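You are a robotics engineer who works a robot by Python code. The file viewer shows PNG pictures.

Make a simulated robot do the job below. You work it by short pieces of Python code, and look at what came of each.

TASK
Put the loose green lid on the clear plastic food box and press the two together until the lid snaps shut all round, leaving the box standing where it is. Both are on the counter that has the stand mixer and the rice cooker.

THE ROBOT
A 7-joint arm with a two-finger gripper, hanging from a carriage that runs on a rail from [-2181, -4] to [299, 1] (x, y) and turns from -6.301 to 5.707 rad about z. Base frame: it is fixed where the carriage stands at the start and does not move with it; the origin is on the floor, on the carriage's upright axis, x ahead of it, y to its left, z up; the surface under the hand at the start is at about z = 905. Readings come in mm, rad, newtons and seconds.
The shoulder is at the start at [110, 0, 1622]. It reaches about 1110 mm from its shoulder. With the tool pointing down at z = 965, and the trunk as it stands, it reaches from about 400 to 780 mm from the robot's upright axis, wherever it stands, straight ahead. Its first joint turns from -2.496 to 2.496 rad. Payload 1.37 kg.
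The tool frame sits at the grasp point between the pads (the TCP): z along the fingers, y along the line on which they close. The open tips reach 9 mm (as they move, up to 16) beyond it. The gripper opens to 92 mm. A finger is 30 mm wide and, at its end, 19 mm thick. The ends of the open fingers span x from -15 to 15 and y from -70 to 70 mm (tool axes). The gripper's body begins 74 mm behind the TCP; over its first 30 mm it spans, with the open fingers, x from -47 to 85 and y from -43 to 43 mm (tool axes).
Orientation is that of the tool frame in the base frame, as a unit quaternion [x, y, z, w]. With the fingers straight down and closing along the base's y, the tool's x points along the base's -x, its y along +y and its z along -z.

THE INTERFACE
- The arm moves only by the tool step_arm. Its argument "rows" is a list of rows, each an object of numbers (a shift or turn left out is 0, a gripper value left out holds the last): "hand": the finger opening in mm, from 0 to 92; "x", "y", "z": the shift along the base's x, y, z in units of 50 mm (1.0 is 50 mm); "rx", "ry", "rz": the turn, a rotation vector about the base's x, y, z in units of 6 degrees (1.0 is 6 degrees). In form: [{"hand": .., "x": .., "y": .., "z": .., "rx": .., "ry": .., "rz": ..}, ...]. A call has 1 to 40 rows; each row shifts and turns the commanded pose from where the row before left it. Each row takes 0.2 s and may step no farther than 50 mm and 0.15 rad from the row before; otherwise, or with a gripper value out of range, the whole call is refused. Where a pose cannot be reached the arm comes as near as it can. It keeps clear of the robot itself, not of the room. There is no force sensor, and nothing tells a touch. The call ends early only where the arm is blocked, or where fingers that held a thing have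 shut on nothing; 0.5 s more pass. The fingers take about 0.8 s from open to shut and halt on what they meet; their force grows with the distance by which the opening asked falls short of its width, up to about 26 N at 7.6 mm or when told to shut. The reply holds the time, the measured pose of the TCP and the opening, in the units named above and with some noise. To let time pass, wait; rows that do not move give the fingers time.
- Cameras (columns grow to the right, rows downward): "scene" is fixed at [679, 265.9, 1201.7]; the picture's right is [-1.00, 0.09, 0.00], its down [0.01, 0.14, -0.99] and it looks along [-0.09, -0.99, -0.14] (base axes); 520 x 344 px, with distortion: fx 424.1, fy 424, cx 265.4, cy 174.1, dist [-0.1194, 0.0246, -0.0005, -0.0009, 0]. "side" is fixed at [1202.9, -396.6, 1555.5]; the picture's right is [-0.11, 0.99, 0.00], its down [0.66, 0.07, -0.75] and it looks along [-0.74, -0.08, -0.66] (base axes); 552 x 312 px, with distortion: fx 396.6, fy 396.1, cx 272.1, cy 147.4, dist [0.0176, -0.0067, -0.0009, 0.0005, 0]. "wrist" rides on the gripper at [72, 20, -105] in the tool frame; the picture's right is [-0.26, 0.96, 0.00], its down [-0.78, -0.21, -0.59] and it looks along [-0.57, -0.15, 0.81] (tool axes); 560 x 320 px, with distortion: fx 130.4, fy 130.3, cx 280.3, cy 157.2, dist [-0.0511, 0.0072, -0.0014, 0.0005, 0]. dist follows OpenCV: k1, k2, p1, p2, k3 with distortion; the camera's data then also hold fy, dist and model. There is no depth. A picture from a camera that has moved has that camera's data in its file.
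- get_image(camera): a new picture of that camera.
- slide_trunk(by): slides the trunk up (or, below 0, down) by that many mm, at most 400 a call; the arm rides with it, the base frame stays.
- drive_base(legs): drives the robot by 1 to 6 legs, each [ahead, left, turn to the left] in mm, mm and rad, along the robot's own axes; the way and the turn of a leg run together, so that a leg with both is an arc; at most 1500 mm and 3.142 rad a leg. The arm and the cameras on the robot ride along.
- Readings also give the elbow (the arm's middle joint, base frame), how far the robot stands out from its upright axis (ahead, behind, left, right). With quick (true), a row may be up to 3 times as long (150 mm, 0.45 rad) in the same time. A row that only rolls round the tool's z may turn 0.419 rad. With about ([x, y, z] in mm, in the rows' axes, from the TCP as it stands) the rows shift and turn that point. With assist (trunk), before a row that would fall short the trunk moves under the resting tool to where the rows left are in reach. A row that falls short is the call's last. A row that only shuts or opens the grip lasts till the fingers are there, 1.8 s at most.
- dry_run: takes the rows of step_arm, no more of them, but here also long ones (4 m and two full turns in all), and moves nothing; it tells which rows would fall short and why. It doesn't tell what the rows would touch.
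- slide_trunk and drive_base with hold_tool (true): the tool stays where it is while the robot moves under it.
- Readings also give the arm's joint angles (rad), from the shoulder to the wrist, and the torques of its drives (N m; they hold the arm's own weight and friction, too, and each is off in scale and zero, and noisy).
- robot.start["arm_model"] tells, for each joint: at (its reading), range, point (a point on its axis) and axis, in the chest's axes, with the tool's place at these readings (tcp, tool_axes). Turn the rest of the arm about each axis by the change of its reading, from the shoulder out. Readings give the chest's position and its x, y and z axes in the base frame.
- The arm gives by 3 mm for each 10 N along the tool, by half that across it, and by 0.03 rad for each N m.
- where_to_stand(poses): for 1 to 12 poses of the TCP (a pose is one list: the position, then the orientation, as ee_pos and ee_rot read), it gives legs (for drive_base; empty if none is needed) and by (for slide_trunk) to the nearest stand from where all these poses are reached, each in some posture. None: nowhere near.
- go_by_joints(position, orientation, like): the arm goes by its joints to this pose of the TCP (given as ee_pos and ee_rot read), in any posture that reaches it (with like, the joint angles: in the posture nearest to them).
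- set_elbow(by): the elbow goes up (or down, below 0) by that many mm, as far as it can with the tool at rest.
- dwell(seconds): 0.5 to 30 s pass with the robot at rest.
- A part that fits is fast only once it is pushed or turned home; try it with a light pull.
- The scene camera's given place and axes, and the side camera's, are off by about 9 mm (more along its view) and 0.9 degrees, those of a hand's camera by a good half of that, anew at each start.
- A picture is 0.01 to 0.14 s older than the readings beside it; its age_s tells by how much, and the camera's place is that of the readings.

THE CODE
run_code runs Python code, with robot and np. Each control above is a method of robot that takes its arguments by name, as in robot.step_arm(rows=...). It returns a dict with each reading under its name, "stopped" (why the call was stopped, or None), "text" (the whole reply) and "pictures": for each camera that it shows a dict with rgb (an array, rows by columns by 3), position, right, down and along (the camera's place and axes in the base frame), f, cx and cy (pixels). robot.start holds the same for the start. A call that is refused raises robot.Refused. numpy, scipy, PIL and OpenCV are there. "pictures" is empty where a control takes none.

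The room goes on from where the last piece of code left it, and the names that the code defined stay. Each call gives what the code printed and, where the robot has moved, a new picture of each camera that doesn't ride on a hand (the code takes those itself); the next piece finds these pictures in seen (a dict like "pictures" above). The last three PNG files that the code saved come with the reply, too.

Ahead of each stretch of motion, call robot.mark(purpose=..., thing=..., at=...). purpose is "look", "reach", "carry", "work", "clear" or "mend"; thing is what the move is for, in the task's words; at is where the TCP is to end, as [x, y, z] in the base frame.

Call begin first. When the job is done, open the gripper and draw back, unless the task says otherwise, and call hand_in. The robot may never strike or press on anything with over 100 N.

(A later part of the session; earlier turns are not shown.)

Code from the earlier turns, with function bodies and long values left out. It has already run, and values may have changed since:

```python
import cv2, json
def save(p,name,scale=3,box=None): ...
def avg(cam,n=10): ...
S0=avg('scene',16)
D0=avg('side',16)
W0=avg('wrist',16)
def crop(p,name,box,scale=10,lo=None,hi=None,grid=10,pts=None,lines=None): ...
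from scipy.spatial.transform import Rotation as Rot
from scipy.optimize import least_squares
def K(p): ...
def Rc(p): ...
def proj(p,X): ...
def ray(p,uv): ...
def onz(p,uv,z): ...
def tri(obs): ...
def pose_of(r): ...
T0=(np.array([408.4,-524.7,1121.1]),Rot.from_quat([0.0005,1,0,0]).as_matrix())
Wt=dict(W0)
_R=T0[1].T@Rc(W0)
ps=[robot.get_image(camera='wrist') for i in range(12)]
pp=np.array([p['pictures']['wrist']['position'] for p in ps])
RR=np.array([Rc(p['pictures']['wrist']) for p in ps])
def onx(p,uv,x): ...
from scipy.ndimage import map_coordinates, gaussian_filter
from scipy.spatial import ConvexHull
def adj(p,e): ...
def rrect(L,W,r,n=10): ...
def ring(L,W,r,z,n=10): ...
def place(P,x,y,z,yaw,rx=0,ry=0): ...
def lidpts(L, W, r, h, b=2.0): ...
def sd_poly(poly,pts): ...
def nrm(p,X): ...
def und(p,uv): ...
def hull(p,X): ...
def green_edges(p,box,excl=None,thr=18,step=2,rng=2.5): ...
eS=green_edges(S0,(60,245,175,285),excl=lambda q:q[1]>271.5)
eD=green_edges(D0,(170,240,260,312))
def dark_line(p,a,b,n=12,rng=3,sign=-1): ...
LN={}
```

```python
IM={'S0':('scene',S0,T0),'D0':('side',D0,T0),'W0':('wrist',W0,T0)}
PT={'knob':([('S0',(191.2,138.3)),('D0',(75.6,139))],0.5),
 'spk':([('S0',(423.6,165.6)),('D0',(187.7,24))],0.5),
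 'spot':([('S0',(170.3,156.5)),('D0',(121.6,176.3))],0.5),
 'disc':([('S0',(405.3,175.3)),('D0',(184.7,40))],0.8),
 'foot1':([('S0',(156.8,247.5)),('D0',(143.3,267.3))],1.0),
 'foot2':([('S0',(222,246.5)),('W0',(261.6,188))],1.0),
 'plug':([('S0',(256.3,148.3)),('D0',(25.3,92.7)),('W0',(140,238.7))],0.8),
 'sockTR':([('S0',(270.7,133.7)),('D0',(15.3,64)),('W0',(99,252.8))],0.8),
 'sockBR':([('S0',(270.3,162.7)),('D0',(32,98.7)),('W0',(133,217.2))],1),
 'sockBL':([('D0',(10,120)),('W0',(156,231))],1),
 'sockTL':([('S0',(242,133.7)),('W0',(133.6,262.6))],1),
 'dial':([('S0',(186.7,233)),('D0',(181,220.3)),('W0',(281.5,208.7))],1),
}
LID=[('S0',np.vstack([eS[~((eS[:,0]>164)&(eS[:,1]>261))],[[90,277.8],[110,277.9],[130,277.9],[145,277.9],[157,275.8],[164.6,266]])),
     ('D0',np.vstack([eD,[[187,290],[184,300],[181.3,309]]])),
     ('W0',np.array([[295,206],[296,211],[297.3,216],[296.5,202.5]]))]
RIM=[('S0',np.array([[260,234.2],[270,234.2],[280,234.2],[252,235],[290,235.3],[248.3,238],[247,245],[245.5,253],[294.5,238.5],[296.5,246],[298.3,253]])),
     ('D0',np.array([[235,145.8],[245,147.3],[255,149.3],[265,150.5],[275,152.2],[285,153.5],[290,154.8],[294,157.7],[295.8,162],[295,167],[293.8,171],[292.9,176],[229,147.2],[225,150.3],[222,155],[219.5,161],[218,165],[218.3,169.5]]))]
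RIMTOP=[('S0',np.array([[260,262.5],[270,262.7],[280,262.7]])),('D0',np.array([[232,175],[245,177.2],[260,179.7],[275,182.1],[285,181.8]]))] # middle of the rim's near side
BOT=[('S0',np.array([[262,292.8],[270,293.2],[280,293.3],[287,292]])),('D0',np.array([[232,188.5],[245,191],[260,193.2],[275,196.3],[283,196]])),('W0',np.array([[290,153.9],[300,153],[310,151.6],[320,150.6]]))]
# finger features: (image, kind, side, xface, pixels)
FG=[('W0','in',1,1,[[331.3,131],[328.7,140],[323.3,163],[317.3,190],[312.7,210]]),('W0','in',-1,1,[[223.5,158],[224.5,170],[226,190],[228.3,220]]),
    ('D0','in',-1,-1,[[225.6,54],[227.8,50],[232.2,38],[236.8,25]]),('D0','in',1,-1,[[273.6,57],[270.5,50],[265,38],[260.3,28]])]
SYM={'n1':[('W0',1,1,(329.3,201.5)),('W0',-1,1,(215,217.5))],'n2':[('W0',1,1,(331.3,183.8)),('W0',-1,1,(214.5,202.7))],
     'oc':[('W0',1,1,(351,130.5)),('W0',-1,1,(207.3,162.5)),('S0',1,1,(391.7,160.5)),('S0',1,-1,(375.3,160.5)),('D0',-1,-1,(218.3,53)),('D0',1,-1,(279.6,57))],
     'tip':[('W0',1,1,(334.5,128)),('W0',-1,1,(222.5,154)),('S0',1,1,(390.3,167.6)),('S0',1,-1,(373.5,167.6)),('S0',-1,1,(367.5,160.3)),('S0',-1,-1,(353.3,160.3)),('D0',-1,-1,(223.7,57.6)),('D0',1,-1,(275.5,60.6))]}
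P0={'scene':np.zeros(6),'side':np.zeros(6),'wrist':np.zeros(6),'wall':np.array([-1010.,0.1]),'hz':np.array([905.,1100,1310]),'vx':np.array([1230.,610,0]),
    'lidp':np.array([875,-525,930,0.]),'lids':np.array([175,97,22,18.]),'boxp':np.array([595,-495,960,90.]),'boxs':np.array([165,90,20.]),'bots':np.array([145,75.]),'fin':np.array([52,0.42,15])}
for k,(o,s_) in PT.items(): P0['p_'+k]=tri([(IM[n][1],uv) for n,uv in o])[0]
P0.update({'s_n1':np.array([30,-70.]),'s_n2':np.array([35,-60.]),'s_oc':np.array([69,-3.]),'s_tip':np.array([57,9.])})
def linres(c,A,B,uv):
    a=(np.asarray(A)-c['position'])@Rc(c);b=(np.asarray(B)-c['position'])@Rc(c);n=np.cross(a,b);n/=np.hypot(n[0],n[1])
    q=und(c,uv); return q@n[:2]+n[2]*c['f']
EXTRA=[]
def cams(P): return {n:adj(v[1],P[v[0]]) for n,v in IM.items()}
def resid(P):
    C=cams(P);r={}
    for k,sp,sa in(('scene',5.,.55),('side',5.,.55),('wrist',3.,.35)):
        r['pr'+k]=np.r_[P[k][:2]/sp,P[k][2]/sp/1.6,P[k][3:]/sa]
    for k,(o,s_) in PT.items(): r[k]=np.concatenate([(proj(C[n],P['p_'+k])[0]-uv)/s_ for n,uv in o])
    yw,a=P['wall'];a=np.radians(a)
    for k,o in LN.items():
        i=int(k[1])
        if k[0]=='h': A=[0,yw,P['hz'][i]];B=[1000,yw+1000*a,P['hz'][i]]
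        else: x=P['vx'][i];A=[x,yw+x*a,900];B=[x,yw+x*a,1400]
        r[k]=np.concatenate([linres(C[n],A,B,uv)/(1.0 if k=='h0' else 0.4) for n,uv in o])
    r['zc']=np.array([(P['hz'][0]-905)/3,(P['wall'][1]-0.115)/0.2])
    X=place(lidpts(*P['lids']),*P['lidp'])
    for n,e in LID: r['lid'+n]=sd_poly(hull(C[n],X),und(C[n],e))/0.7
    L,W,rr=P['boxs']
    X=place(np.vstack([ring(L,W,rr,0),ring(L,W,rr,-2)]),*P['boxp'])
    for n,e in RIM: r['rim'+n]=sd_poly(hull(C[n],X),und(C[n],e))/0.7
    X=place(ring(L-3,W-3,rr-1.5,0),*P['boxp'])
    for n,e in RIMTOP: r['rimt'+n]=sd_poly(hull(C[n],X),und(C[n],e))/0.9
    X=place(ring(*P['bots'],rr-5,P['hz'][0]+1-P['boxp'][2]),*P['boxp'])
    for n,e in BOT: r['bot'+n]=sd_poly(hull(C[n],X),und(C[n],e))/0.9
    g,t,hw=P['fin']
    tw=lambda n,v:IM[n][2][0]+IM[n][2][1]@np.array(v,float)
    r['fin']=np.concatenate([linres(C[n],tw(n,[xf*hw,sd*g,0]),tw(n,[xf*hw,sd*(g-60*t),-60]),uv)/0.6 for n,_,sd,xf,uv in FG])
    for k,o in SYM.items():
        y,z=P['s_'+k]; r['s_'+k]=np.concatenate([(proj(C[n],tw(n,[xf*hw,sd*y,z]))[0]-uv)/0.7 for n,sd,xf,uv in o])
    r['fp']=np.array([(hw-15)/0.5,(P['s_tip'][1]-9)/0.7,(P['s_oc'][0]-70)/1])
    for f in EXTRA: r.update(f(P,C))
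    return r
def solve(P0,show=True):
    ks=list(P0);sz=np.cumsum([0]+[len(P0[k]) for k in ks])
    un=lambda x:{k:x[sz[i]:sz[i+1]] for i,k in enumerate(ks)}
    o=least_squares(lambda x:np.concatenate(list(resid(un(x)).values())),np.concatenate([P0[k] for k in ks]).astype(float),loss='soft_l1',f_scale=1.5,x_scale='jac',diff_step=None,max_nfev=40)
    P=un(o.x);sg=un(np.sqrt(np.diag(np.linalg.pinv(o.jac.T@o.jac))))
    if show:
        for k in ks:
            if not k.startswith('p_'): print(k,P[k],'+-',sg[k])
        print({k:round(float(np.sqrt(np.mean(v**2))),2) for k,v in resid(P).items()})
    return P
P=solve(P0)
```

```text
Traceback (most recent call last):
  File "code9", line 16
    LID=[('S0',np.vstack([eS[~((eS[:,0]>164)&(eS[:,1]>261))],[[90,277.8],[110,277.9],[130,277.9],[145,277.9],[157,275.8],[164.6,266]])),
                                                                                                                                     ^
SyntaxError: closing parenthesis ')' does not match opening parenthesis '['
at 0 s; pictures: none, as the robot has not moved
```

```python
IM={'S0':('scene',S0,T0),'D0':('side',D0,T0),'W0':('wrist',W0,T0)}
PT={'knob':([('S0',(191.2,138.3)),('D0',(75.6,139))],0.5),
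 'spk':([('S0',(423.6,165.6)),('D0',(187.7,24))],0.5),
 'spot':([('S0',(170.3,156.5)),('D0',(121.6,176.3))],0.5),
 'disc':([('S0',(405.3,175.3)),('D0',(184.7,40))],0.8),
 'foot1':([('S0',(156.8,247.5)),('D0',(143.3,267.3))],1.0),
 'foot2':([('S0',(222,246.5)),('W0',(261.6,188))],1.0),
 'plug':([('S0',(256.3,148.3)),('D0',(25.3,92.7)),('W0',(140,238.7))],0.8),
 'sockTR':([('S0',(270.7,133.7)),('D0',(15.3,64)),('W0',(99,252.8))],0.8),
 'sockBR':([('S0',(270.3,162.7)),('D0',(32,98.7)),('W0',(133,217.2))],1),
 'sockBL':([('D0',(10,120)),('W0',(156,231))],1),
 'sockTL':([('S0',(242,133.7)),('W0',(133.6,262.6))],1),
 'dial':([('S0',(186.7,233)),('D0',(181,220.3)),('W0',(281.5,208.7))],1),
}
A=np.array
eS2=eS[~((eS[:,0]>164)&(eS[:,1]>261))]
LID=[('S0',np.vstack([eS2,A([(90,277.8),(110,277.9),(130,277.9),(145,277.9),(157,275.8),(164.6,266)])])),
     ('D0',np.vstack([eD,A([(187,290),(184,300),(181.3,309)])])),
     ('W0',A([(295,206),(296,211),(297.3,216),(296.5,202.5)]))]
RIM=[('S0',A([(260,234.2),(270,234.2),(280,234.2),(252,235),(290,235.3),(248.3,238),(247,245),(245.5,253),(294.5,238.5),(296.5,246),(298.3,253)])),
     ('D0',A([(235,145.8),(245,147.3),(255,149.3),(265,150.5),(275,152.2),(285,153.5),(290,154.8),(294,157.7),(295.8,162),(295,167),(293.8,171),(292.9,176),(229,147.2),(225,150.3),(222,155),(219.5,161),(218,165),(218.3,169.5)]))]
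RIMTOP=[('S0',A([(260,262.5),(270,262.7),(280,262.7)])),('D0',A([(232,175),(245,177.2),(260,179.7),(275,182.1),(285,181.8)]))]
BOT=[('S0',A([(262,292.8),(270,293.2),(280,293.3),(287,292)])),('D0',A([(232,188.5),(245,191),(260,193.2),(275,196.3),(283,196)])),('W0',A([(290,153.9),(300,153),(310,151.6),(320,150.6)]))]
FG=[('W0','in',1,1,[(331.3,131),(328.7,140),(323.3,163),(317.3,190),(312.7,210)]),('W0','in',-1,1,[(223.5,158),(224.5,170),(226,190),(228.3,220)]),
    ('D0','in',-1,-1,[(225.6,54),(227.6,50),(232.2,38),(236.8,25)]),('D0','in',1,-1,[(273.6,57),(270.5,50),(265,38),(260.3,28)])]
SYM={'n1':[('W0',1,1,(329.3,201.5)),('W0',-1,1,(215,217.5))],'n2':[('W0',1,1,(331.3,183.8)),('W0',-1,1,(214.5,202.7))],
     'oc':[('W0',1,1,(351,130.5)),('W0',-1,1,(207.3,162.5)),('S0',1,1,(391.7,160.5)),('S0',1,-1,(375.3,160.5)),('D0',-1,-1,(218.3,53)),('D0',1,-1,(279.6,57))],
     'tip':[('W0',1,1,(334.5,128)),('W0',-1,1,(222.5,154)),('S0',1,1,(390.3,167.6)),('S0',1,-1,(373.5,167.6)),('S0',-1,1,(367.5,160.3)),('S0',-1,-1,(353.3,160.3)),('D0',-1,-1,(223.7,57.6)),('D0',1,-1,(275.5,60.6))]}
P0={'scene':np.zeros(6),'side':np.zeros(6),'wrist':np.zeros(6),'wall':A([-1010.,0.1]),'hz':A([905.,1100,1310]),'vx':A([1230.,610,0]),
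    'lidp':A([875,-525,930,0.]),'lids':A([175,97,22,18.]),'boxp':A([595,-495,960,90.]),'boxs':A([165,90,20.]),'bots':A([145,75.]),'fin':A([52,0.42,15])}
for k,(o,s_) in PT.items(): P0['p_'+k]=tri([(IM[n][1],uv) for n,uv in o])[0]
P0.update({'s_n1':A([30,-70.]),'s_n2':A([35,-60.]),'s_oc':A([69,-3.]),'s_tip':A([57,9.])})
def linres(c,A_,B,uv):
    a=(np.asarray(A_)-c['position'])@Rc(c);b=(np.asarray(B)-c['position'])@Rc(c);n=np.cross(a,b);n/=np.hypot(n[0],n[1])
    q=und(c,uv); return q@n[:2]+n[2]*c['f']
EXTRA=[]
def cams(P): return {n:adj(v[1],P[v[0]]) for n,v in IM.items()}
def resid(P):
    C=cams(P);r={}
    for k,sp,sa in(('scene',5.,.55),('side',5.,.55),('wrist',3.,.35)):
        r['pr'+k]=np.r_[P[k][:2]/sp,P[k][2]/sp/1.6,P[k][3:]/sa]
    for k,(o,s_) in PT.items(): r[k]=np.concatenate([(proj(C[n],P['p_'+k])[0]-uv)/s_ for n,uv in o])
    yw,a=P['wall'];a=np.radians(a)
    for k,o in LN.items():
        i=int(k[1])
        if k[0]=='h': A_=[0,yw,P['hz'][i]];B=[1000,yw+1000*a,P['hz'][i]]
        else: x=P['vx'][i];A_=[x,yw+x*a,900];B=[x,yw+x*a,1400]
        r[k]=np.concatenate([linres(C[n],A_,B,uv)/(1.0 if k=='h0' else 0.4) for n,uv in o])
    r['zc']=A([(P['hz'][0]-905)/3,(P['wall'][1]-0.115)/0.2])
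    X=place(lidpts(*P['lids']),*P['lidp'])
    for n,e in LID: r['lid'+n]=sd_poly(hull(C[n],X),und(C[n],e))/0.7
    L,W,rr=P['boxs']
    X=place(np.vstack([ring(L,W,rr,0),ring(L,W,rr,-2)]),*P['boxp'])
    for n,e in RIM: r['rim'+n]=sd_poly(hull(C[n],X),und(C[n],e))/0.7
    X=place(ring(L-3,W-3,rr-1.5,0),*P['boxp'])
    for n,e in RIMTOP: r['rimt'+n]=sd_poly(hull(C[n],X),und(C[n],e))/0.9
    X=place(ring(*P['bots'],rr-5,P['hz'][0]+1-P['boxp'][2]),*P['boxp'])
    for n,e in BOT: r['bot'+n]=sd_poly(hull(C[n],X),und(C[n],e))/0.9
    g,t,hw=P['fin']
    tw=lambda n,v:IM[n][2][0]+IM[n][2][1]@A(v,float)
    r['fin']=np.concatenate([linres(C[n],tw(n,[xf*hw,sd*g,0]),tw(n,[xf*hw,sd*(g-60*t),-60]),uv)/0.6 for n,_,sd,xf,uv in FG])
    for k,o in SYM.items():
        y,z=P['s_'+k]; r['s_'+k]=np.concatenate([(proj(C[n],tw(n,[xf*hw,sd*y,z]))[0]-uv)/0.7 for n,sd,xf,uv in o])
    r['fp']=A([(hw-15)/0.5,(P['s_tip'][1]-9)/0.7,(P['s_oc'][0]-70)/1])
    for f in EXTRA: r.update(f(P,C))
    return r
def solve(P0,show=True):
    ks=list(P0);sz=np.cumsum([0]+[len(P0[k]) for k in ks])
    un=lambda x:{k:x[sz[i]:sz[i+1]] for i,k in enumerate(ks)}
    o=least_squares(lambda x:np.concatenate(list(resid(un(x)).values())),np.concatenate([P0[k] for k in ks]).astype(float),loss='soft_l1',f_scale=1.5,x_scale='jac',max_nfev=25)
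    P=un(o.x);sg=un(np.sqrt(np.diag(np.linalg.pinv(o.jac.T@o.jac))))
    if show:
        for k in ks:
            if not k.startswith('p_'): print(k,P[k],'+-',sg[k])
        print({k:round(float(np.sqrt(np.mean(v**2))),2) for k,v in resid(P).items()})
    return P
import time;t=time.time()
P=solve(P0); print(time.time()-t)
```

```text
scene [-5.83 -3.18 16.86 -0.09  0.24 -0.85] +- [2.73 1.83 5.37 0.11 0.16 0.04]
side [ 4.36  4.91 -1.15 -0.04  0.32 -0.05] +- [2.7  2.5  5.94 0.12 0.18 0.16]
wrist [ 2.52 -3.83 -3.75 -0.58  0.33 -0.4 ] +- [0.36 0.74 1.38 0.11 0.16 0.14]
wall [-995.68    0.14] +- [3.53 0.15]
hz [ 904.6  1097.74 1306.66] +- [1.81 1.23 1.9 ]
vx [1238.6   611.06  -14.8 ] +- [5.79 1.96 3.52]
lidp [ 881.42 -519.78  929.79   -0.04] +- [3.17 1.45 1.51 0.44]
lids [169.7   97.23  28.45  16.52] +- [1.5  0.84 1.29 0.69]
boxp [ 598.44 -487.5   962.04   83.69] +- [1.44 1.04 1.4  0.65]
boxs [162.54  91.07  26.8 ] +- [1.62 1.18 2.51]
bots [147.49  66.45] +- [6.8  2.89]
fin [53.71  0.43 14.9 ] +- [0.68 0.01 0.38]
s_n1 [ 33.04 -67.46] +- [0.47 1.18]
s_n2 [ 37.54 -56.55] +- [0.61 1.16]
s_oc [70.13 -3.81] +- [0.67 1.04]
s_tip [59.41  8.93] +- [0.76 0.67]
{'prscene': 1.21, 'prside': 0.59, 'prwrist': 1.14, 'knob': 0.26, 'spk': 0.06, 'spot': 0.13, 'disc': 0.0, 'foot1': 0.24, 'foot2': 0.33, 'plug': 0.6, 'sockTR': 0.46, 'sockBR': 0.16, 'sockBL': 0.11, 'sockTL': 0.16, 'dial': 0.27, 'h1': 0.39, 'h0': 1.5, 'h2': 0.35, 'v1': 0.29, 'v2': 0.41, 'v0': 0.54, 'zc': 0.12, 'lidS0': 0.23, 'lidD0': 0.22, 'lidW0': 0.41, 'rimS0': 0.6, 'rimD0': 0.36, 'rimtS0': 0.26, 'rimtD0': 0.34, 'botS0': 0.13, 'botD0': 0.27, 'botW0': 0.23, 'fin': 0.47, 's_n1': 0.43, 's_n2': 1.11, 's_oc': 0.82, 's_tip': 0.82, 'fp': 0.14}
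7.165968179702759
at 0 s; pictures: none, as the robot has not moved
```

```python
Rdown=Rot.from_quat([0,1,0,0])
def Q(yaw): return (Rot.from_euler('z',yaw,degrees=True)*Rdown)
def ps_(x,y,z,yaw): return [float(x),float(y),float(z)]+[float(v) for v in Q(yaw).as_quat()]
for yb in (83.7,-96.3):
    poses=[ps_(881,-520,1020,0),ps_(881,-520,922,0),ps_(740,-500,1030,yb/2),ps_(598,-487,1030,yb),ps_(598,-487,955,yb),ps_(591,-552,960,yb),ps_(605,-422,960,yb),ps_(605,-422,1050,yb)]
    r=robot.where_to_stand(poses=poses); print(yb,r)
```

```text
83.7 {'stopped': None, 'text': 'legs: None\nby: None', 'legs': None, 'by': None, 'pictures': {}}
-96.3 {'stopped': None, 'text': 'legs: None\nby: None', 'legs': None, 'by': None, 'pictures': {}}
at 0 s; pictures: scene, side
```

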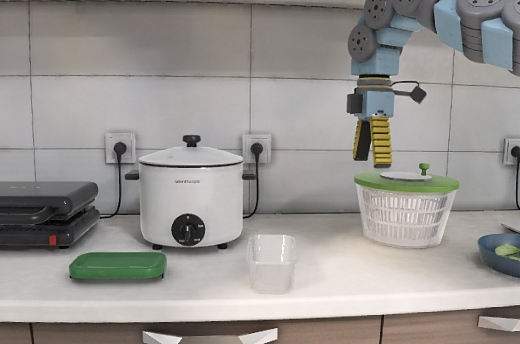

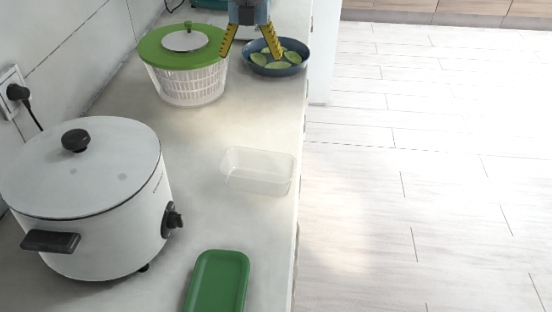

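```python
for ps in ([ps_(881,-520,1020,0)],[ps_(881,-520,922,0)],[ps_(881,-520,922,0),ps_(881,-520,1000,0)],[ps_(860,-520,922,0)],[ps_(598,-487,955,83.7)],[ps_(598,-487,955,83.7),ps_(598,-487,1050,83.7)],[ps_(881,-520,922,0),ps_(598,-487,955,83.7)]):
    r=robot.where_to_stand(poses=ps); print([p[:3] for p in ps],r['legs'],r['by'])
AM=robot.start['arm_model']
q0=A(AM['at']);rng=A(AM['range']);JP=A(AM['point']);JA=A(AM['axis'])
def fk(q,full=False):
    R=np.eye(3);t=np.zeros(3);pts=[];axs=[]
    for i in range(7):
        pts.append(R@JP[i]+t);axs.append(R@JA[i])
        Ri=Rot.from_rotvec(JA[i]*(q[i]-q0[i])).as_matrix()
        t=t+R@(JP[i]-Ri@JP[i]);R=R@Ri
    p=R@A(AM['tcp'])+t;Rt=R@A(AM['tool_axes']).T
    return (p,Rt,A(pts),A(axs)) if full else (p,Rt)
def ik(pos,Rt,base,qi):
    bx,by,h,cz=base;Rb=Rot.from_euler('z',h).as_matrix()
    pl=Rb.T@(A(pos)-[bx,by,cz]);Rl=Rb.T@Rt
    def f(q):
        p,R=fk(q);return np.r_[p-pl,300*Rot.from_matrix(R@Rl.T).as_rotvec(),0.3*(q-qi)*np.linalg.norm(JA,axis=1)]
    o=least_squares(f,np.clip(qi,rng[:,0]+1e-4,rng[:,1]-1e-4),bounds=(rng[:,0],rng[:,1]))
    return o.x,np.linalg.norm(o.fun[:3]),np.degrees(np.linalg.norm(o.fun[3:6])/300)
for cz in (1536,1480,1420,1360,1300,1200):
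  for h in (0,-0.35,-0.73):
    print(cz,h,ik([881,-520,925],Q(0).as_matrix(),(299,1,h,cz),q0))
```

```text
[[881.0, -520.0, 1020.0]] [[295.9, 0.5, 0.0]] -300.0
[[881.0, -520.0, 922.0]] [[295.9, 0.5, 0.0]] -400.0
[[881.0, -520.0, 922.0], [881.0, -520.0, 1000.0]] [[295.9, 0.5, 0.0]] -400.0
[[860.0, -520.0, 922.0]] [[295.9, 0.5, 0.0]] -300.0
[[598.0, -487.0, 955.0]] [] -300.0
[[598.0, -487.0, 955.0], [598.0, -487.0, 1050.0]] [] -300.0
[[881.0, -520.0, 922.0], [598.0, -487.0, 955.0]] [[295.9, 0.5, 0.0], [0.0, 0.0, -0.262]] -100.0
1536 0 (array([ 1.05,  0.3 , -0.11,  0.19, -0.13, -0.51, -0.88]), np.float64(69.1389961822183), np.float64(7.956398204327541))
1536 -0.35 (array([ 0.65,  0.3 , -0.11,  0.19, -0.13, -0.51, -0.84]), np.float64(53.74664883029031), np.float64(6.262831875610776))
1536 -0.73 (array([ 0.21,  0.29, -0.11,  0.19, -0.13, -0.52, -0.78]), np.float64(47.67985304877412), np.float64(5.582579149903443))
1480 0 (array([ 1.04,  0.33, -0.11,  0.19, -0.12, -0.54, -0.88]), np.float64(53.13350377099301), np.float64(6.487220670077143))
1480 -0.35 (array([ 0.65,  0.32, -0.11,  0.19, -0.12, -0.55, -0.83]), np.float64(37.786906353335944), np.float64(4.666942145387841))
1480 -0.73 (array([ 0.21,  0.32, -0.11,  0.19, -0.12, -0.55, -0.77]), np.float64(31.73136181983691), np.float64(3.9363546770053692))
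1420 0 (array([ 1.04,  0.36, -0.11,  0.19, -0.11, -0.58, -0.87]), np.float64(40.30129399975804), np.float64(5.1588170317660635))
1420 -0.35 (array([ 0.65,  0.35, -0.11,  0.19, -0.11, -0.59, -0.83]), np.float64(25.009240809318474), np.float64(3.2319518187871448))
1420 -0.73 (array([ 0.21,  0.35, -0.11,  0.19, -0.11, -0.59, -0.77]), np.float64(18.96494848678681), np.float64(2.459531459717174))
1360 0 (array([ 1.04,  0.39, -0.12,  0.19, -0.09, -0.62, -0.86]), np.float64(31.70843331542118), np.float64(4.189970096672546))
1360 -0.35 (array([ 0.65,  0.39, -0.12,  0.19, -0.1 , -0.63, -0.82]), np.float64(16.45866761734275), np.float64(2.1898354683262666))
1360 -0.73 (array([ 0.21,  0.39, -0.12,  0.19, -0.1 , -0.63, -0.76]), np.float64(10.417666176008261), np.float64(1.3894581648931486))
1300 0 (array([ 1.04,  0.42, -0.12,  0.19, -0.08, -0.65, -0.86]), np.float64(27.16090174567286), np.float64(3.6553793471376066))
1300 -0.35 (array([ 0.65,  0.42, -0.12,  0.19, -0.08, -0.66, -0.81]), np.float64(11.948580396866657), np.float64(1.6141602357531102))
1300 -0.73 (array([ 0.21,  0.42, -0.12,  0.19, -0.08, -0.67, -0.75]), np.float64(5.9077660692895835), np.float64(0.7990154555392796))
1200 0 (array([ 1.05,  0.49, -0.11,  0.16, -0.03, -0.68, -0.84]), np.float64(27.766897032837157), np.float64(4.1613780222640955))
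1200 -0.35 (array([ 0.66,  0.49, -0.11,  0.15, -0.02, -0.68, -0.79]), np.float64(13.664696965177152), np.float64(2.1556232653960894))
1200 -0.73 (array([ 0.22,  0.5 , -0.11,  0.14, -0.02, -0.68, -0.73]), np.float64(8.294506901184889), np.float64(1.3340455277692242))
at 0 s; pictures: scene, side
```

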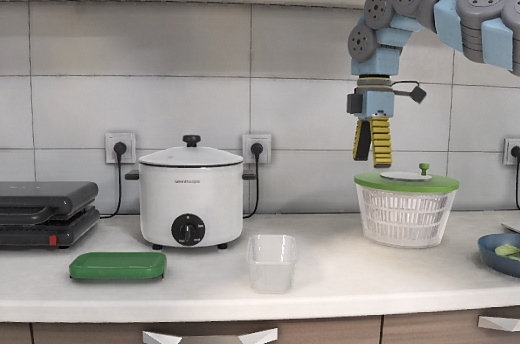

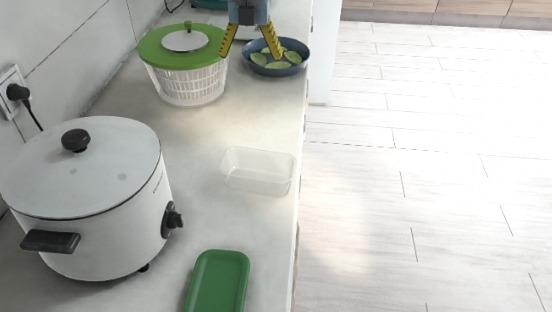

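```python
NH=[1,3,2,4,1,3,1]
U=JA/np.linalg.norm(JA,axis=1,keepdims=True)
HP=[];HJ=[]
p=JP[0].copy();u=A([0,0,-1.]);HP.append(p.copy());HJ.append(0)
first={1:85,2:68.2,3:68.2,4:68.2,5:60.9,6:60}
for j in range(1,7):
    for k in range(NH[j]):
        p=p+u*(first[j] if k==0 else 68.2);HP.append(p.copy());HJ.append(j)
        u=Rot.from_rotvec(U[j]*q0[j]).apply(u)
    print(j,p-JP[j])
HP=A(HP)
def rv(v):
    return cv2.Rodrigues(np.asarray(v,float))[0]
def fk(q,full=False):
    R=np.eye(3);t=np.zeros(3);pts=[];axs=[]
    for hp,j in zip(HP,HJ):
        pts.append(R@hp+t);axs.append(R@U[j])
        Ri=rv(U[j]*(q[j]-q0[j]))
        t=t+R@(hp-Ri@hp);R=R@Ri
    p=R@A(AM['tcp'])+t;Rt=R@A(AM['tool_axes']).T
    return (p,Rt,A(pts),A(axs)) if full else (p,Rt)
def margin(q): return np.minimum(q-rng[:,0],rng[:,1]-q)
for cz in (1536,1490,1440,1390,1340):
  for h in (-0.26,-0.5,-0.73,-1.0):
    o=[]
    for pos,yw in (([881,-520,925],0),([881,-520,1010],0),([598,-487,1020],-96),([598,-487,960],-96)):
        q,e1,e2=ik(pos,Q(yw).as_matrix(),(295,1,h,cz),q0); o.append(f"{q[:6]} {e1:.1f}")
    print(cz,h,' | '.join(o))
```

```text
1 [-0.02 -0.04 -0.01]
2 [ 0.05 -0.06 -0.1 ]
3 [ 0.03 -0.11 -0.04]
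4 [-0.01 -0.08  0.04]
5 [ 0.09 -0.13  0.13]
6 [ 0.11 -0.17  0.13]
1536 -0.26 [ 0.54  0.41 -0.    0.01  0.   -0.41] 15.1 | [ 0.76  0.41 -0.14  0.07 -0.09 -0.51] 0.0 | [ 1.41  0.11 -0.63  0.39 -1.25 -0.63] 0.0 | [ 1.49  0.09 -0.59  0.35 -1.15 -0.59] 0.0
1536 -0.5 [ 0.26  0.41 -0.    0.01  0.   -0.41] 9.1 | [ 0.6   0.39 -0.23  0.09 -0.17 -0.53] 0.0 | [ 1.06  0.1  -0.63  0.42 -1.29 -0.63] 0.0 | [ 1.21  0.06 -0.63  0.37 -1.24 -0.57] 0.0
1536 -0.73 [-0.    0.41 -0.    0.01 -0.   -0.41] 7.3 | [ 0.37  0.39 -0.25  0.09 -0.19 -0.53] 0.0 | [ 0.74  0.09 -0.63  0.44 -1.31 -0.63] 0.0 | [ 0.89  0.05 -0.63  0.39 -1.25 -0.58] 0.0
1536 -1.0 [-0.32  0.41 -0.    0.01  0.   -0.41] 10.0 | [ 0.02  0.4  -0.23  0.08 -0.16 -0.52] 0.0 | [ 0.39  0.09 -0.63  0.45 -1.32 -0.63] 0.0 | [ 0.54  0.05 -0.63  0.4  -1.26 -0.58] 0.0
1490 -0.26 [ 0.54  0.43 -0.    0.01 -0.   -0.44] 3.5 | [ 0.89  0.41 -0.24  0.11 -0.16 -0.56] 0.0 | [ 1.32  0.14 -0.63  0.42 -1.3  -0.67] 0.0 | [ 1.44  0.1  -0.63  0.38 -1.24 -0.62] 0.0
1490 -0.5 [ 0.43  0.41 -0.11  0.05 -0.07 -0.47] 0.0 | [ 0.7   0.39 -0.3   0.12 -0.22 -0.57] 0.0 | [ 0.98  0.13 -0.63  0.45 -1.35 -0.67] 0.0 | [ 1.09  0.09 -0.63  0.41 -1.27 -0.62] 0.0
1490 -0.73 [ 0.22  0.4  -0.15  0.06 -0.11 -0.48] 0.0 | [ 0.47  0.39 -0.32  0.12 -0.24 -0.57] 0.0 | [ 0.66  0.13 -0.63  0.47 -1.38 -0.67] 0.0 | [ 0.77  0.08 -0.63  0.43 -1.3  -0.62] 0.0
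1490 -1.0 [-0.18  0.41 -0.09  0.04 -0.06 -0.46] 0.0 | [ 0.13  0.4  -0.31  0.11 -0.21 -0.56] 0.0 | [ 0.31  0.12 -0.63  0.48 -1.4  -0.67] 0.0 | [ 0.42  0.08 -0.63  0.44 -1.3  -0.62] 0.0
1440 -0.26 [ 0.8   0.41 -0.17  0.08 -0.11 -0.52] 0.0 | [ 0.96  0.42 -0.29  0.13 -0.18 -0.61] 0.0 | [ 1.21  0.16 -0.63  0.46 -1.39 -0.68] 11.6 | [ 1.34  0.13 -0.63  0.41 -1.29 -0.66] 0.0
1440 -0.5 [ 0.63  0.39 -0.25  0.1  -0.18 -0.54] 0.0 | [ 0.76  0.4  -0.35  0.14 -0.24 -0.62] 0.0 | [ 0.87  0.15 -0.63  0.48 -1.45 -0.68] 11.0 | [ 0.99  0.12 -0.63  0.44 -1.34 -0.66] 0.0
1440 -0.73 [ 0.4   0.39 -0.27  0.1  -0.21 -0.54] 0.0 | [ 0.52  0.4  -0.37  0.14 -0.26 -0.62] 0.0 | [ 0.55  0.15 -0.63  0.5  -1.48 -0.68] 10.4 | [ 0.68  0.12 -0.63  0.46 -1.37 -0.67] 0.0
1440 -1.0 [ 0.05  0.4  -0.25  0.09 -0.17 -0.53] 0.0 | [ 0.19  0.41 -0.36  0.13 -0.22 -0.61] 0.0 | [ 0.2   0.15 -0.63  0.51 -1.5  -0.68] 10.2 | [ 0.32  0.12 -0.63  0.47 -1.38 -0.67] 0.0
1390 -0.26 [ 0.91  0.41 -0.26  0.11 -0.17 -0.58] 0.0 | [ 0.99  0.43 -0.32  0.15 -0.17 -0.65] 0.0 | [ 1.1   0.18 -0.63  0.49 -1.5  -0.68] 22.2 | [ 1.24  0.15 -0.63  0.45 -1.37 -0.68] 9.0
1390 -0.5 [ 0.72  0.4  -0.32  0.13 -0.23 -0.59] 0.0 | [ 0.79  0.42 -0.38  0.16 -0.22 -0.65] 0.0 | [ 0.75  0.18 -0.63  0.52 -1.57 -0.68] 20.6 | [ 0.89  0.15 -0.63  0.48 -1.43 -0.68] 8.6
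1390 -0.73 [ 0.49  0.39 -0.34  0.13 -0.25 -0.59] 0.0 | [ 0.55  0.42 -0.4   0.15 -0.24 -0.65] 0.0 | [ 0.43  0.18 -0.63  0.53 -1.61 -0.68] 19.5 | [ 0.57  0.14 -0.63  0.49 -1.46 -0.68] 8.2
1390 -1.0 [ 0.15  0.4  -0.32  0.11 -0.22 -0.58] 0.0 | [ 0.23  0.43 -0.39  0.14 -0.21 -0.64] 0.0 | [ 0.08  0.18 -0.63  0.54 -1.63 -0.68] 19.0 | [ 0.22  0.14 -0.63  0.5  -1.48 -0.68] 8.0
1340 -0.26 [ 0.97  0.42 -0.31  0.14 -0.18 -0.62] 0.0 | [ 1.    0.46 -0.33  0.16 -0.14 -0.68] 0.0 | [ 0.99  0.21 -0.63  0.52 -1.63 -0.68] 30.3 | [ 1.12  0.17 -0.63  0.49 -1.48 -0.68] 20.4
1340 -0.5 [ 0.77  0.41 -0.36  0.15 -0.24 -0.63] 0.0 | [ 0.82  0.45 -0.4   0.16 -0.17 -0.68] 0.0 | [ 0.65  0.21 -0.63  0.55 -1.7  -0.68] 28.3 | [ 0.77  0.17 -0.63  0.51 -1.54 -0.68] 19.0
1340 -0.73 [ 0.54  0.41 -0.38  0.15 -0.25 -0.63] 0.0 | [ 0.58  0.45 -0.42  0.16 -0.18 -0.68] 0.0 | [ 0.33  0.21 -0.63  0.56 -1.75 -0.68] 27.0 | [ 0.46  0.17 -0.63  0.53 -1.58 -0.68] 17.9
1340 -1.0 [ 0.21  0.42 -0.37  0.13 -0.22 -0.62] 0.0 | [ 0.24  0.46 -0.39  0.15 -0.16 -0.68] 0.0 | [-0.02  0.21 -0.63  0.57 -1.77 -0.68] 26.4 | [ 0.1   0.17 -0.63  0.54 -1.6  -0.68] 17.4
at 0 s; pictures: none, as the robot has not moved
```

```python
for cz in (1440,1410,1380,1350,1320,1280):
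    o=[]
    for pos,yw,bx in (([881,-520,925],0,297),([881,-520,1010],0,297),([598,-487,1010],-96,80),([598,-487,960],-96,80),([598,-487,1010],-96,150),([598,-487,960],-96,150)):
        q,e1,e2=ik(pos,Q(yw).as_matrix(),(bx,1,0,cz),q0); o.append(f"{q} {e1:.1f}")
    print(cz,'\n   '+'\n   '.join(o))
C=cams(P)
for k in PT: print(k,P['p_'+k])
print(onz(C['D0'],[[160,145],[143,188],[100,213],[60,218],[100,115.5]],1085))
```

```text
1440 
   [ 0.83  0.46 -0.    0.01 -0.   -0.47 -0.83] 3.0
   [ 1.11  0.44 -0.19  0.1  -0.09 -0.58 -0.75] 0.0
   [ 1.43  0.32 -0.45  0.24 -0.53 -0.68  0.78] 0.0
   [ 1.42  0.31 -0.42  0.22 -0.5  -0.64  0.79] 0.0
   [ 1.69  0.25 -0.62  0.26 -0.9  -0.68  0.57] 0.0
   [ 1.59  0.23 -0.53  0.27 -0.82 -0.66  0.55] 0.0
1410 
   [ 0.97  0.45 -0.09  0.05 -0.04 -0.52 -0.79] 0.0
   [ 1.15  0.45 -0.22  0.11 -0.09 -0.61 -0.74] 0.0
   [ 1.56  0.34 -0.53  0.21 -0.53 -0.68  0.84] 0.0
   [ 1.43  0.31 -0.44  0.23 -0.52 -0.66  0.78] 0.0
   [ 1.76  0.29 -0.63  0.21 -0.75 -0.68  0.69] 17.8
   [ 1.59  0.24 -0.56  0.28 -0.86 -0.68  0.54] 0.0
1380 
   [ 1.07  0.44 -0.16  0.08 -0.08 -0.56 -0.76] 0.0
   [ 1.17  0.46 -0.24  0.12 -0.09 -0.63 -0.73] 0.0
   [ 1.65  0.38 -0.57  0.18 -0.45 -0.68  0.91] 0.0
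   [ 1.48  0.32 -0.48  0.23 -0.54 -0.68  0.8 ] 0.0
   [ 1.85  0.38 -0.63  0.15 -0.44 -0.68  0.86] 21.8
   [ 1.7   0.25 -0.63  0.25 -0.89 -0.68  0.58] 5.2
1350 
   [ 1.12  0.45 -0.2   0.1  -0.09 -0.59 -0.75] 0.0
   [ 1.18  0.47 -0.24  0.13 -0.07 -0.65 -0.73] 0.0
   [ 1.71  0.42 -0.6   0.15 -0.33 -0.68  0.98] 0.0
   [ 1.6   0.35 -0.55  0.2  -0.51 -0.68  0.86] 0.0
   [ 1.88  0.44 -0.63  0.13 -0.25 -0.68  0.94] 22.5
   [ 1.81  0.33 -0.63  0.18 -0.61 -0.68  0.77] 20.1
1320 
   [ 1.15  0.45 -0.22  0.11 -0.09 -0.61 -0.74] 0.0
   [ 1.18  0.49 -0.24  0.13 -0.05 -0.67 -0.72] 0.0
   [ 1.75  0.46 -0.6   0.14 -0.19 -0.68  1.04] 0.0
   [ 1.68  0.39 -0.58  0.17 -0.41 -0.68  0.94] 0.0
   [ 1.46  0.24 -0.63  0.36 -1.16 -0.68  0.39] 44.4
   [ 1.86  0.4  -0.63  0.14 -0.37 -0.68  0.89] 22.2
1280 
   [ 1.18  0.47 -0.24  0.13 -0.08 -0.64 -0.73] 0.0
   [ 1.2   0.52 -0.25  0.12 -0.   -0.68 -0.7 ] 0.0
   [ 1.76  0.52 -0.6   0.12 -0.01 -0.68  1.1 ] 0.0
   [ 1.74  0.45 -0.6   0.14 -0.24 -0.68  1.02] 0.0
   [ 1.35  0.25 -0.63  0.4  -1.28 -0.68  0.3 ] 49.8
   [ 1.5   0.25 -0.63  0.34 -1.12 -0.68  0.42] 43.4
knob [ 761.18 -751.51 1142.74]
spk [ 196.04 -731.4  1082.78]
spot [ 800.23 -669.45 1107.74]
disc [ 243.19 -730.32 1058.77]
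foot1 [ 834.17 -666.42  905.17]
foot2 [ 688.88 -669.65  905.22]
plug [ 591.38 -954.73 1101.85]
sockTR [ 549.76 -983.01 1143.37]
sockBR [ 550.72 -982.26 1058.38]
sockBL [ 630.9  -980.45 1060.9 ]
sockTL [ 633.4  -984.41 1142.05]
dial [ 760.98 -609.25  955.69]
[[ 696.91 -646.07 1085.  ]
 [ 800.86 -639.87 1085.  ]
 [ 856.74 -685.68 1085.  ]
 [ 872.09 -739.76 1085.  ]
 [ 625.33 -789.09 1085.  ]]
at 0 s; pictures: none, as the robot has not moved
```

```python
LOG=[]
def show(r):
    p,R=pose_of(r); e=(Rot.from_matrix(R)*Rdown.inv()).as_euler('xyz',degrees=True)
    print('t',r['time'],'stopped',r['stopped'],'pos',p,'rpy',e,'w',r['gripper_width']);print('  q',r['joint angles'],'tau',r['joint torques'],'base',r['robot x, y, heading'],'chest',r['chest position']);LOG.append(r)
def mkrows(d,rvec=(0,0,0),n=5,hand=None,ease=True):
    s=np.linspace(0,1,n+1)
    if ease and n>2: s=0.4*s+0.6*(3*s**2-2*s**3)
    rows=[]
    for ds in np.diff(s):
        row=dict(x=d[0]*ds/50,y=d[1]*ds/50,z=d[2]*ds/50,rx=rvec[0]*ds/6,ry=rvec[1]*ds/6,rz=rvec[2]*ds/6)
        row={k:float(v) for k,v in row.items()}
        if hand is not None: row['hand']=float(hand)
        rows.append(row)
    return rows
rows=mkrows([174,5,0],n=7)
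print(robot.dry_run(rows=rows)['text'])
```

```text
every row is in reach
at 0 s; pictures: scene, side
```

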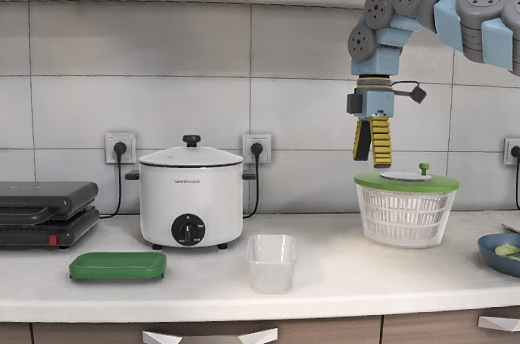

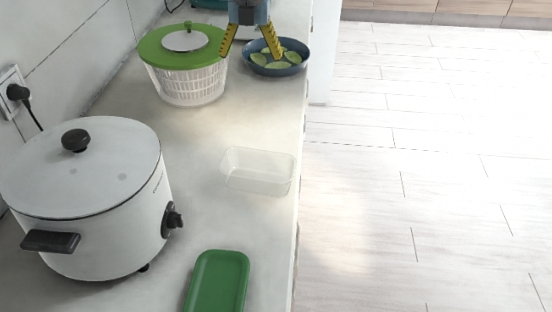

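```python
robot.mark(purpose='reach',thing='green lid',at=[881,-520,926])
r=robot.step_arm(rows=mkrows([176,5,-15],n=7));show(r)
def snap(tag,r,n=8):
    T=pose_of(r)
    for k,c in (('S','scene'),('D','side'),('W','wrist')):
        p=avg(c,n);globals()[k+tag]=p;IM[k+tag]=(c,p,T)
snap('1',r)
print(W1['position'],Rc(W1)*100, IM['W1'][2][1].T@(W1['position']-IM['W1'][2][0]))
crop(W1,'a.png',(0,0,560,320),3,grid=20)
crop(W1,'b.png',(250,80,380,180),11,150,250)
```

```text
t 2.0 stopped None pos [ 584.2 -519.7 1108. ] rpy [-0.    0.11 -0.11] w 91.7
  q [1.194, 0.483, -0.246, 0.035, -0.056, -0.536, -0.707] tau [1.73, 22.7, -0.5, 2.86, 0.2, -0.23, 0.21] base [-0.8, 1.0, -0.005] chest [-0.5, -1.0, 1537.0]
[ 512.3 -499.6 1213.6] [[ 26.23  78.05  56.75]
 [ 96.5  -21.25 -15.37]
 [  0.06  58.79 -80.9 ]] [  72.15   19.96 -105.46]
at 2 s; pictures: scene, side, a.png, b.png
```

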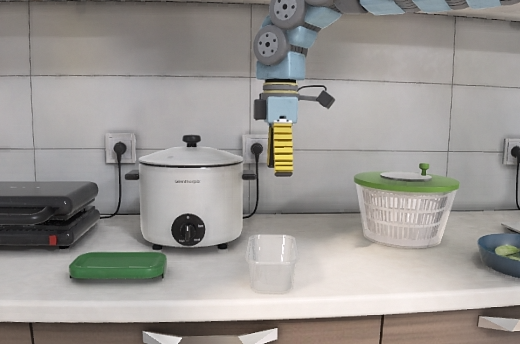

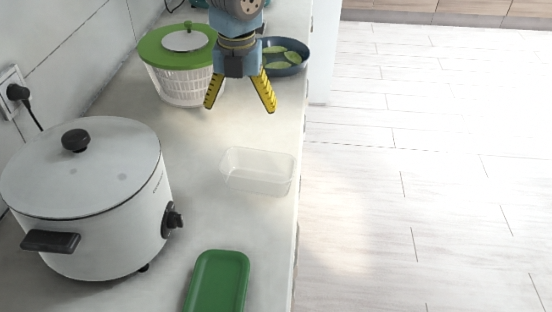

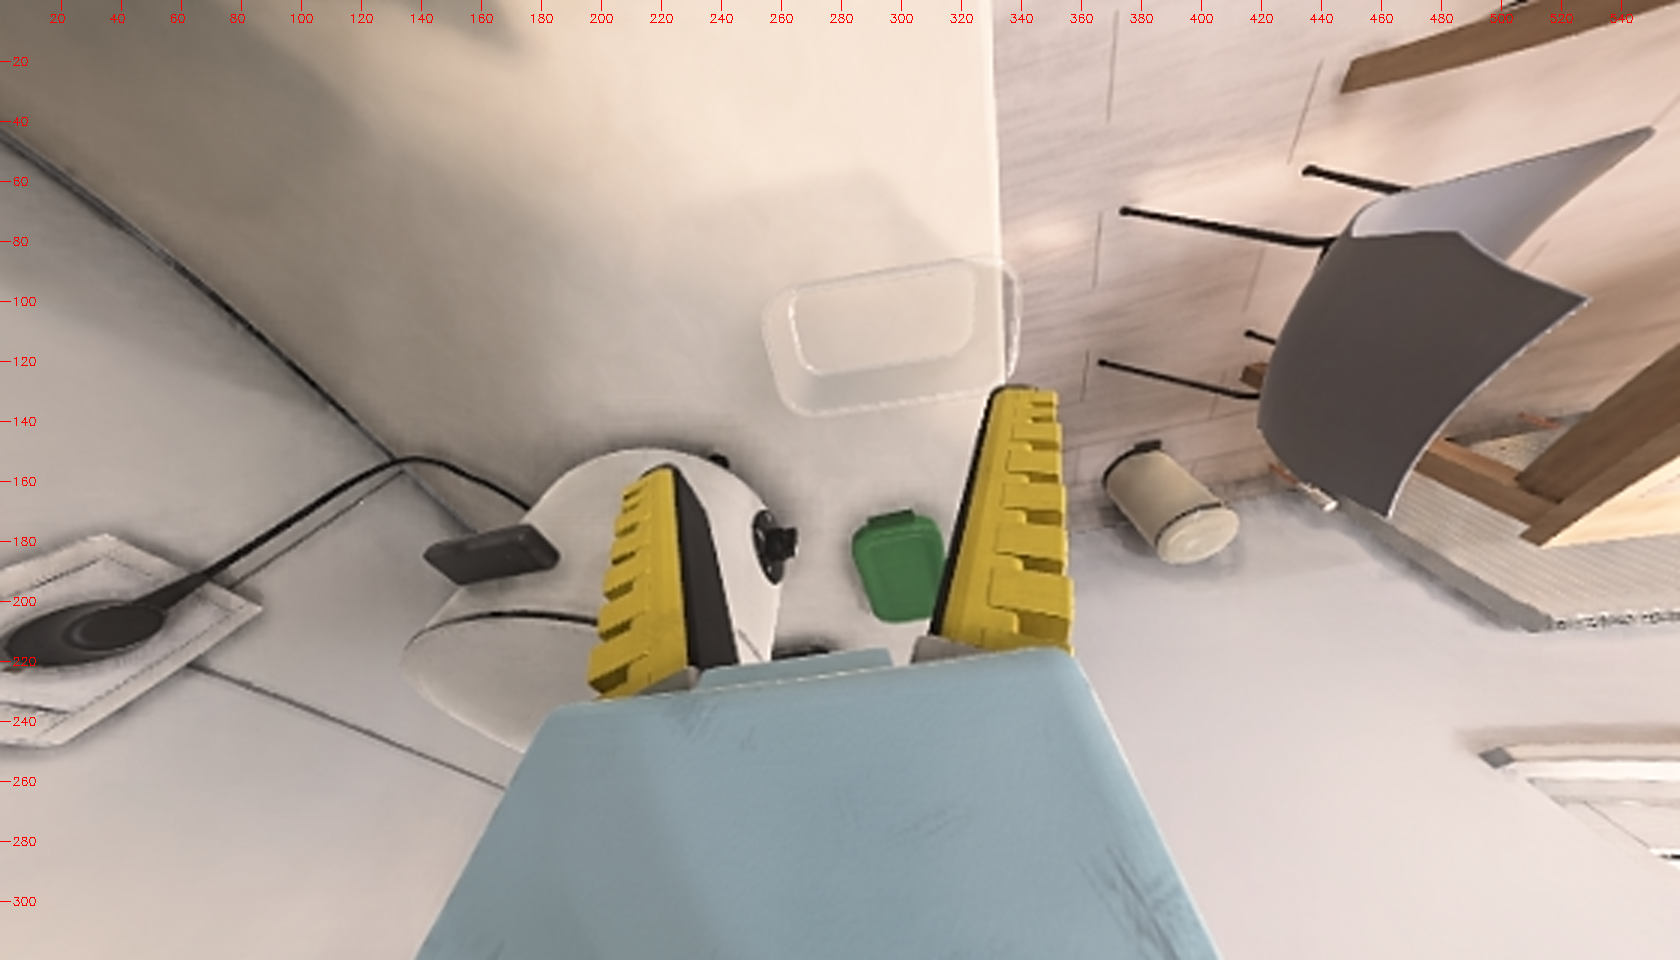

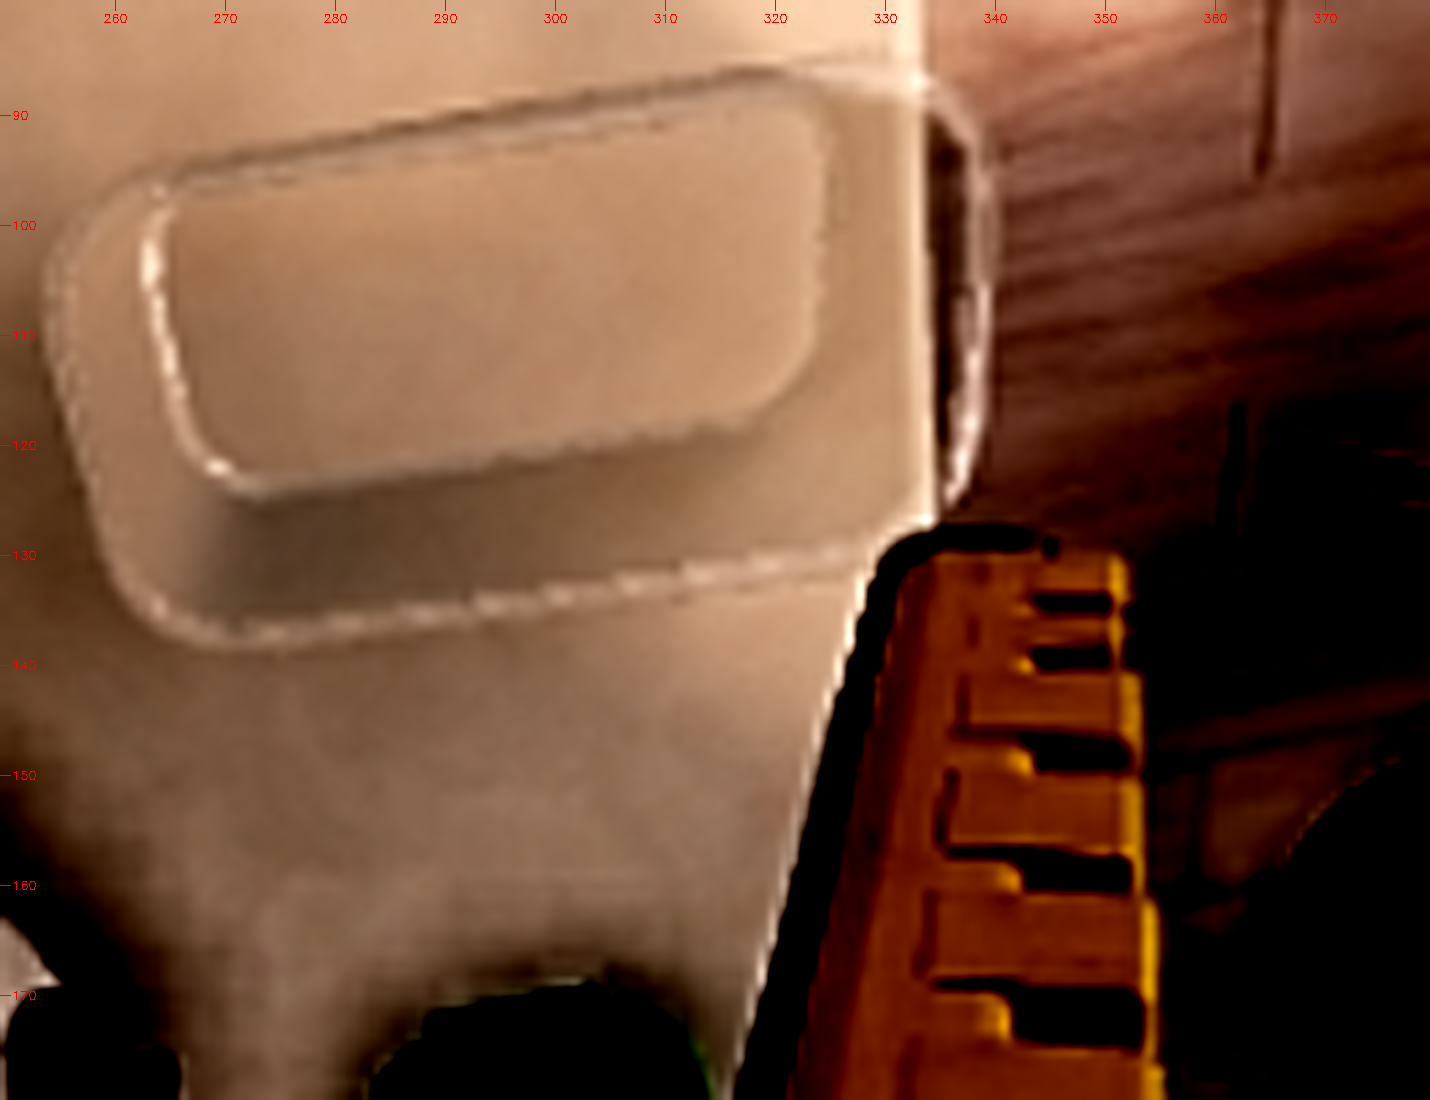

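```python
def fingerpts(n,P):
    p,R=IM[n][2];out=[]
    for k in('s_tip','s_oc'):
        y,z=P[k]
        for sd in(1,-1):
            for xf in(1,-1): out.append(p+R@A([xf*15,sd*y,z]))
    return proj(cams(P)[n],A(out))
crop(S1,'a.png',(245,75,345,185),9,pts=fingerpts('S1',P))
crop(D1,'b.png',(195,50,290,122),13,pts=fingerpts('D1',P))
print(fingerpts('S1',P),fingerpts('D1',P))
C=cams(P)
def dens(X,k=8):
    Y=np.roll(X,-1,0);out=[]
    for a,b in zip(X,Y):
        m=max(1,int(np.linalg.norm(b-a)/3));out+= [a+(b-a)*i/m for i in range(m)]
    return A(out)
crop(W1,'c.png',(225,80,350,215),9,lines=[proj(C['W1'],dens(place(ring(*P['boxs'],0),*P['boxp']))),proj(C['W1'],dens(place(ring(*P['lids'][:3],-1),*P['lidp'])))])
```

```text
[[291.72 174.79]
 [274.27 174.8 ]
 [282.53 166.13]
 [267.47 166.1 ]
 [292.87 168.21]
 [275.11 168.18]
 [281.94 159.16]
 [267.04 159.11]] [[271.2  104.22]
 [269.46 113.3 ]
 [211.86 100.2 ]
 [208.43 109.06]
 [276.7   99.21]
 [275.1  108.26]
 [205.89  94.5 ]
 [202.25 103.28]]
at 2 s; pictures: a.png, b.png, c.png
```

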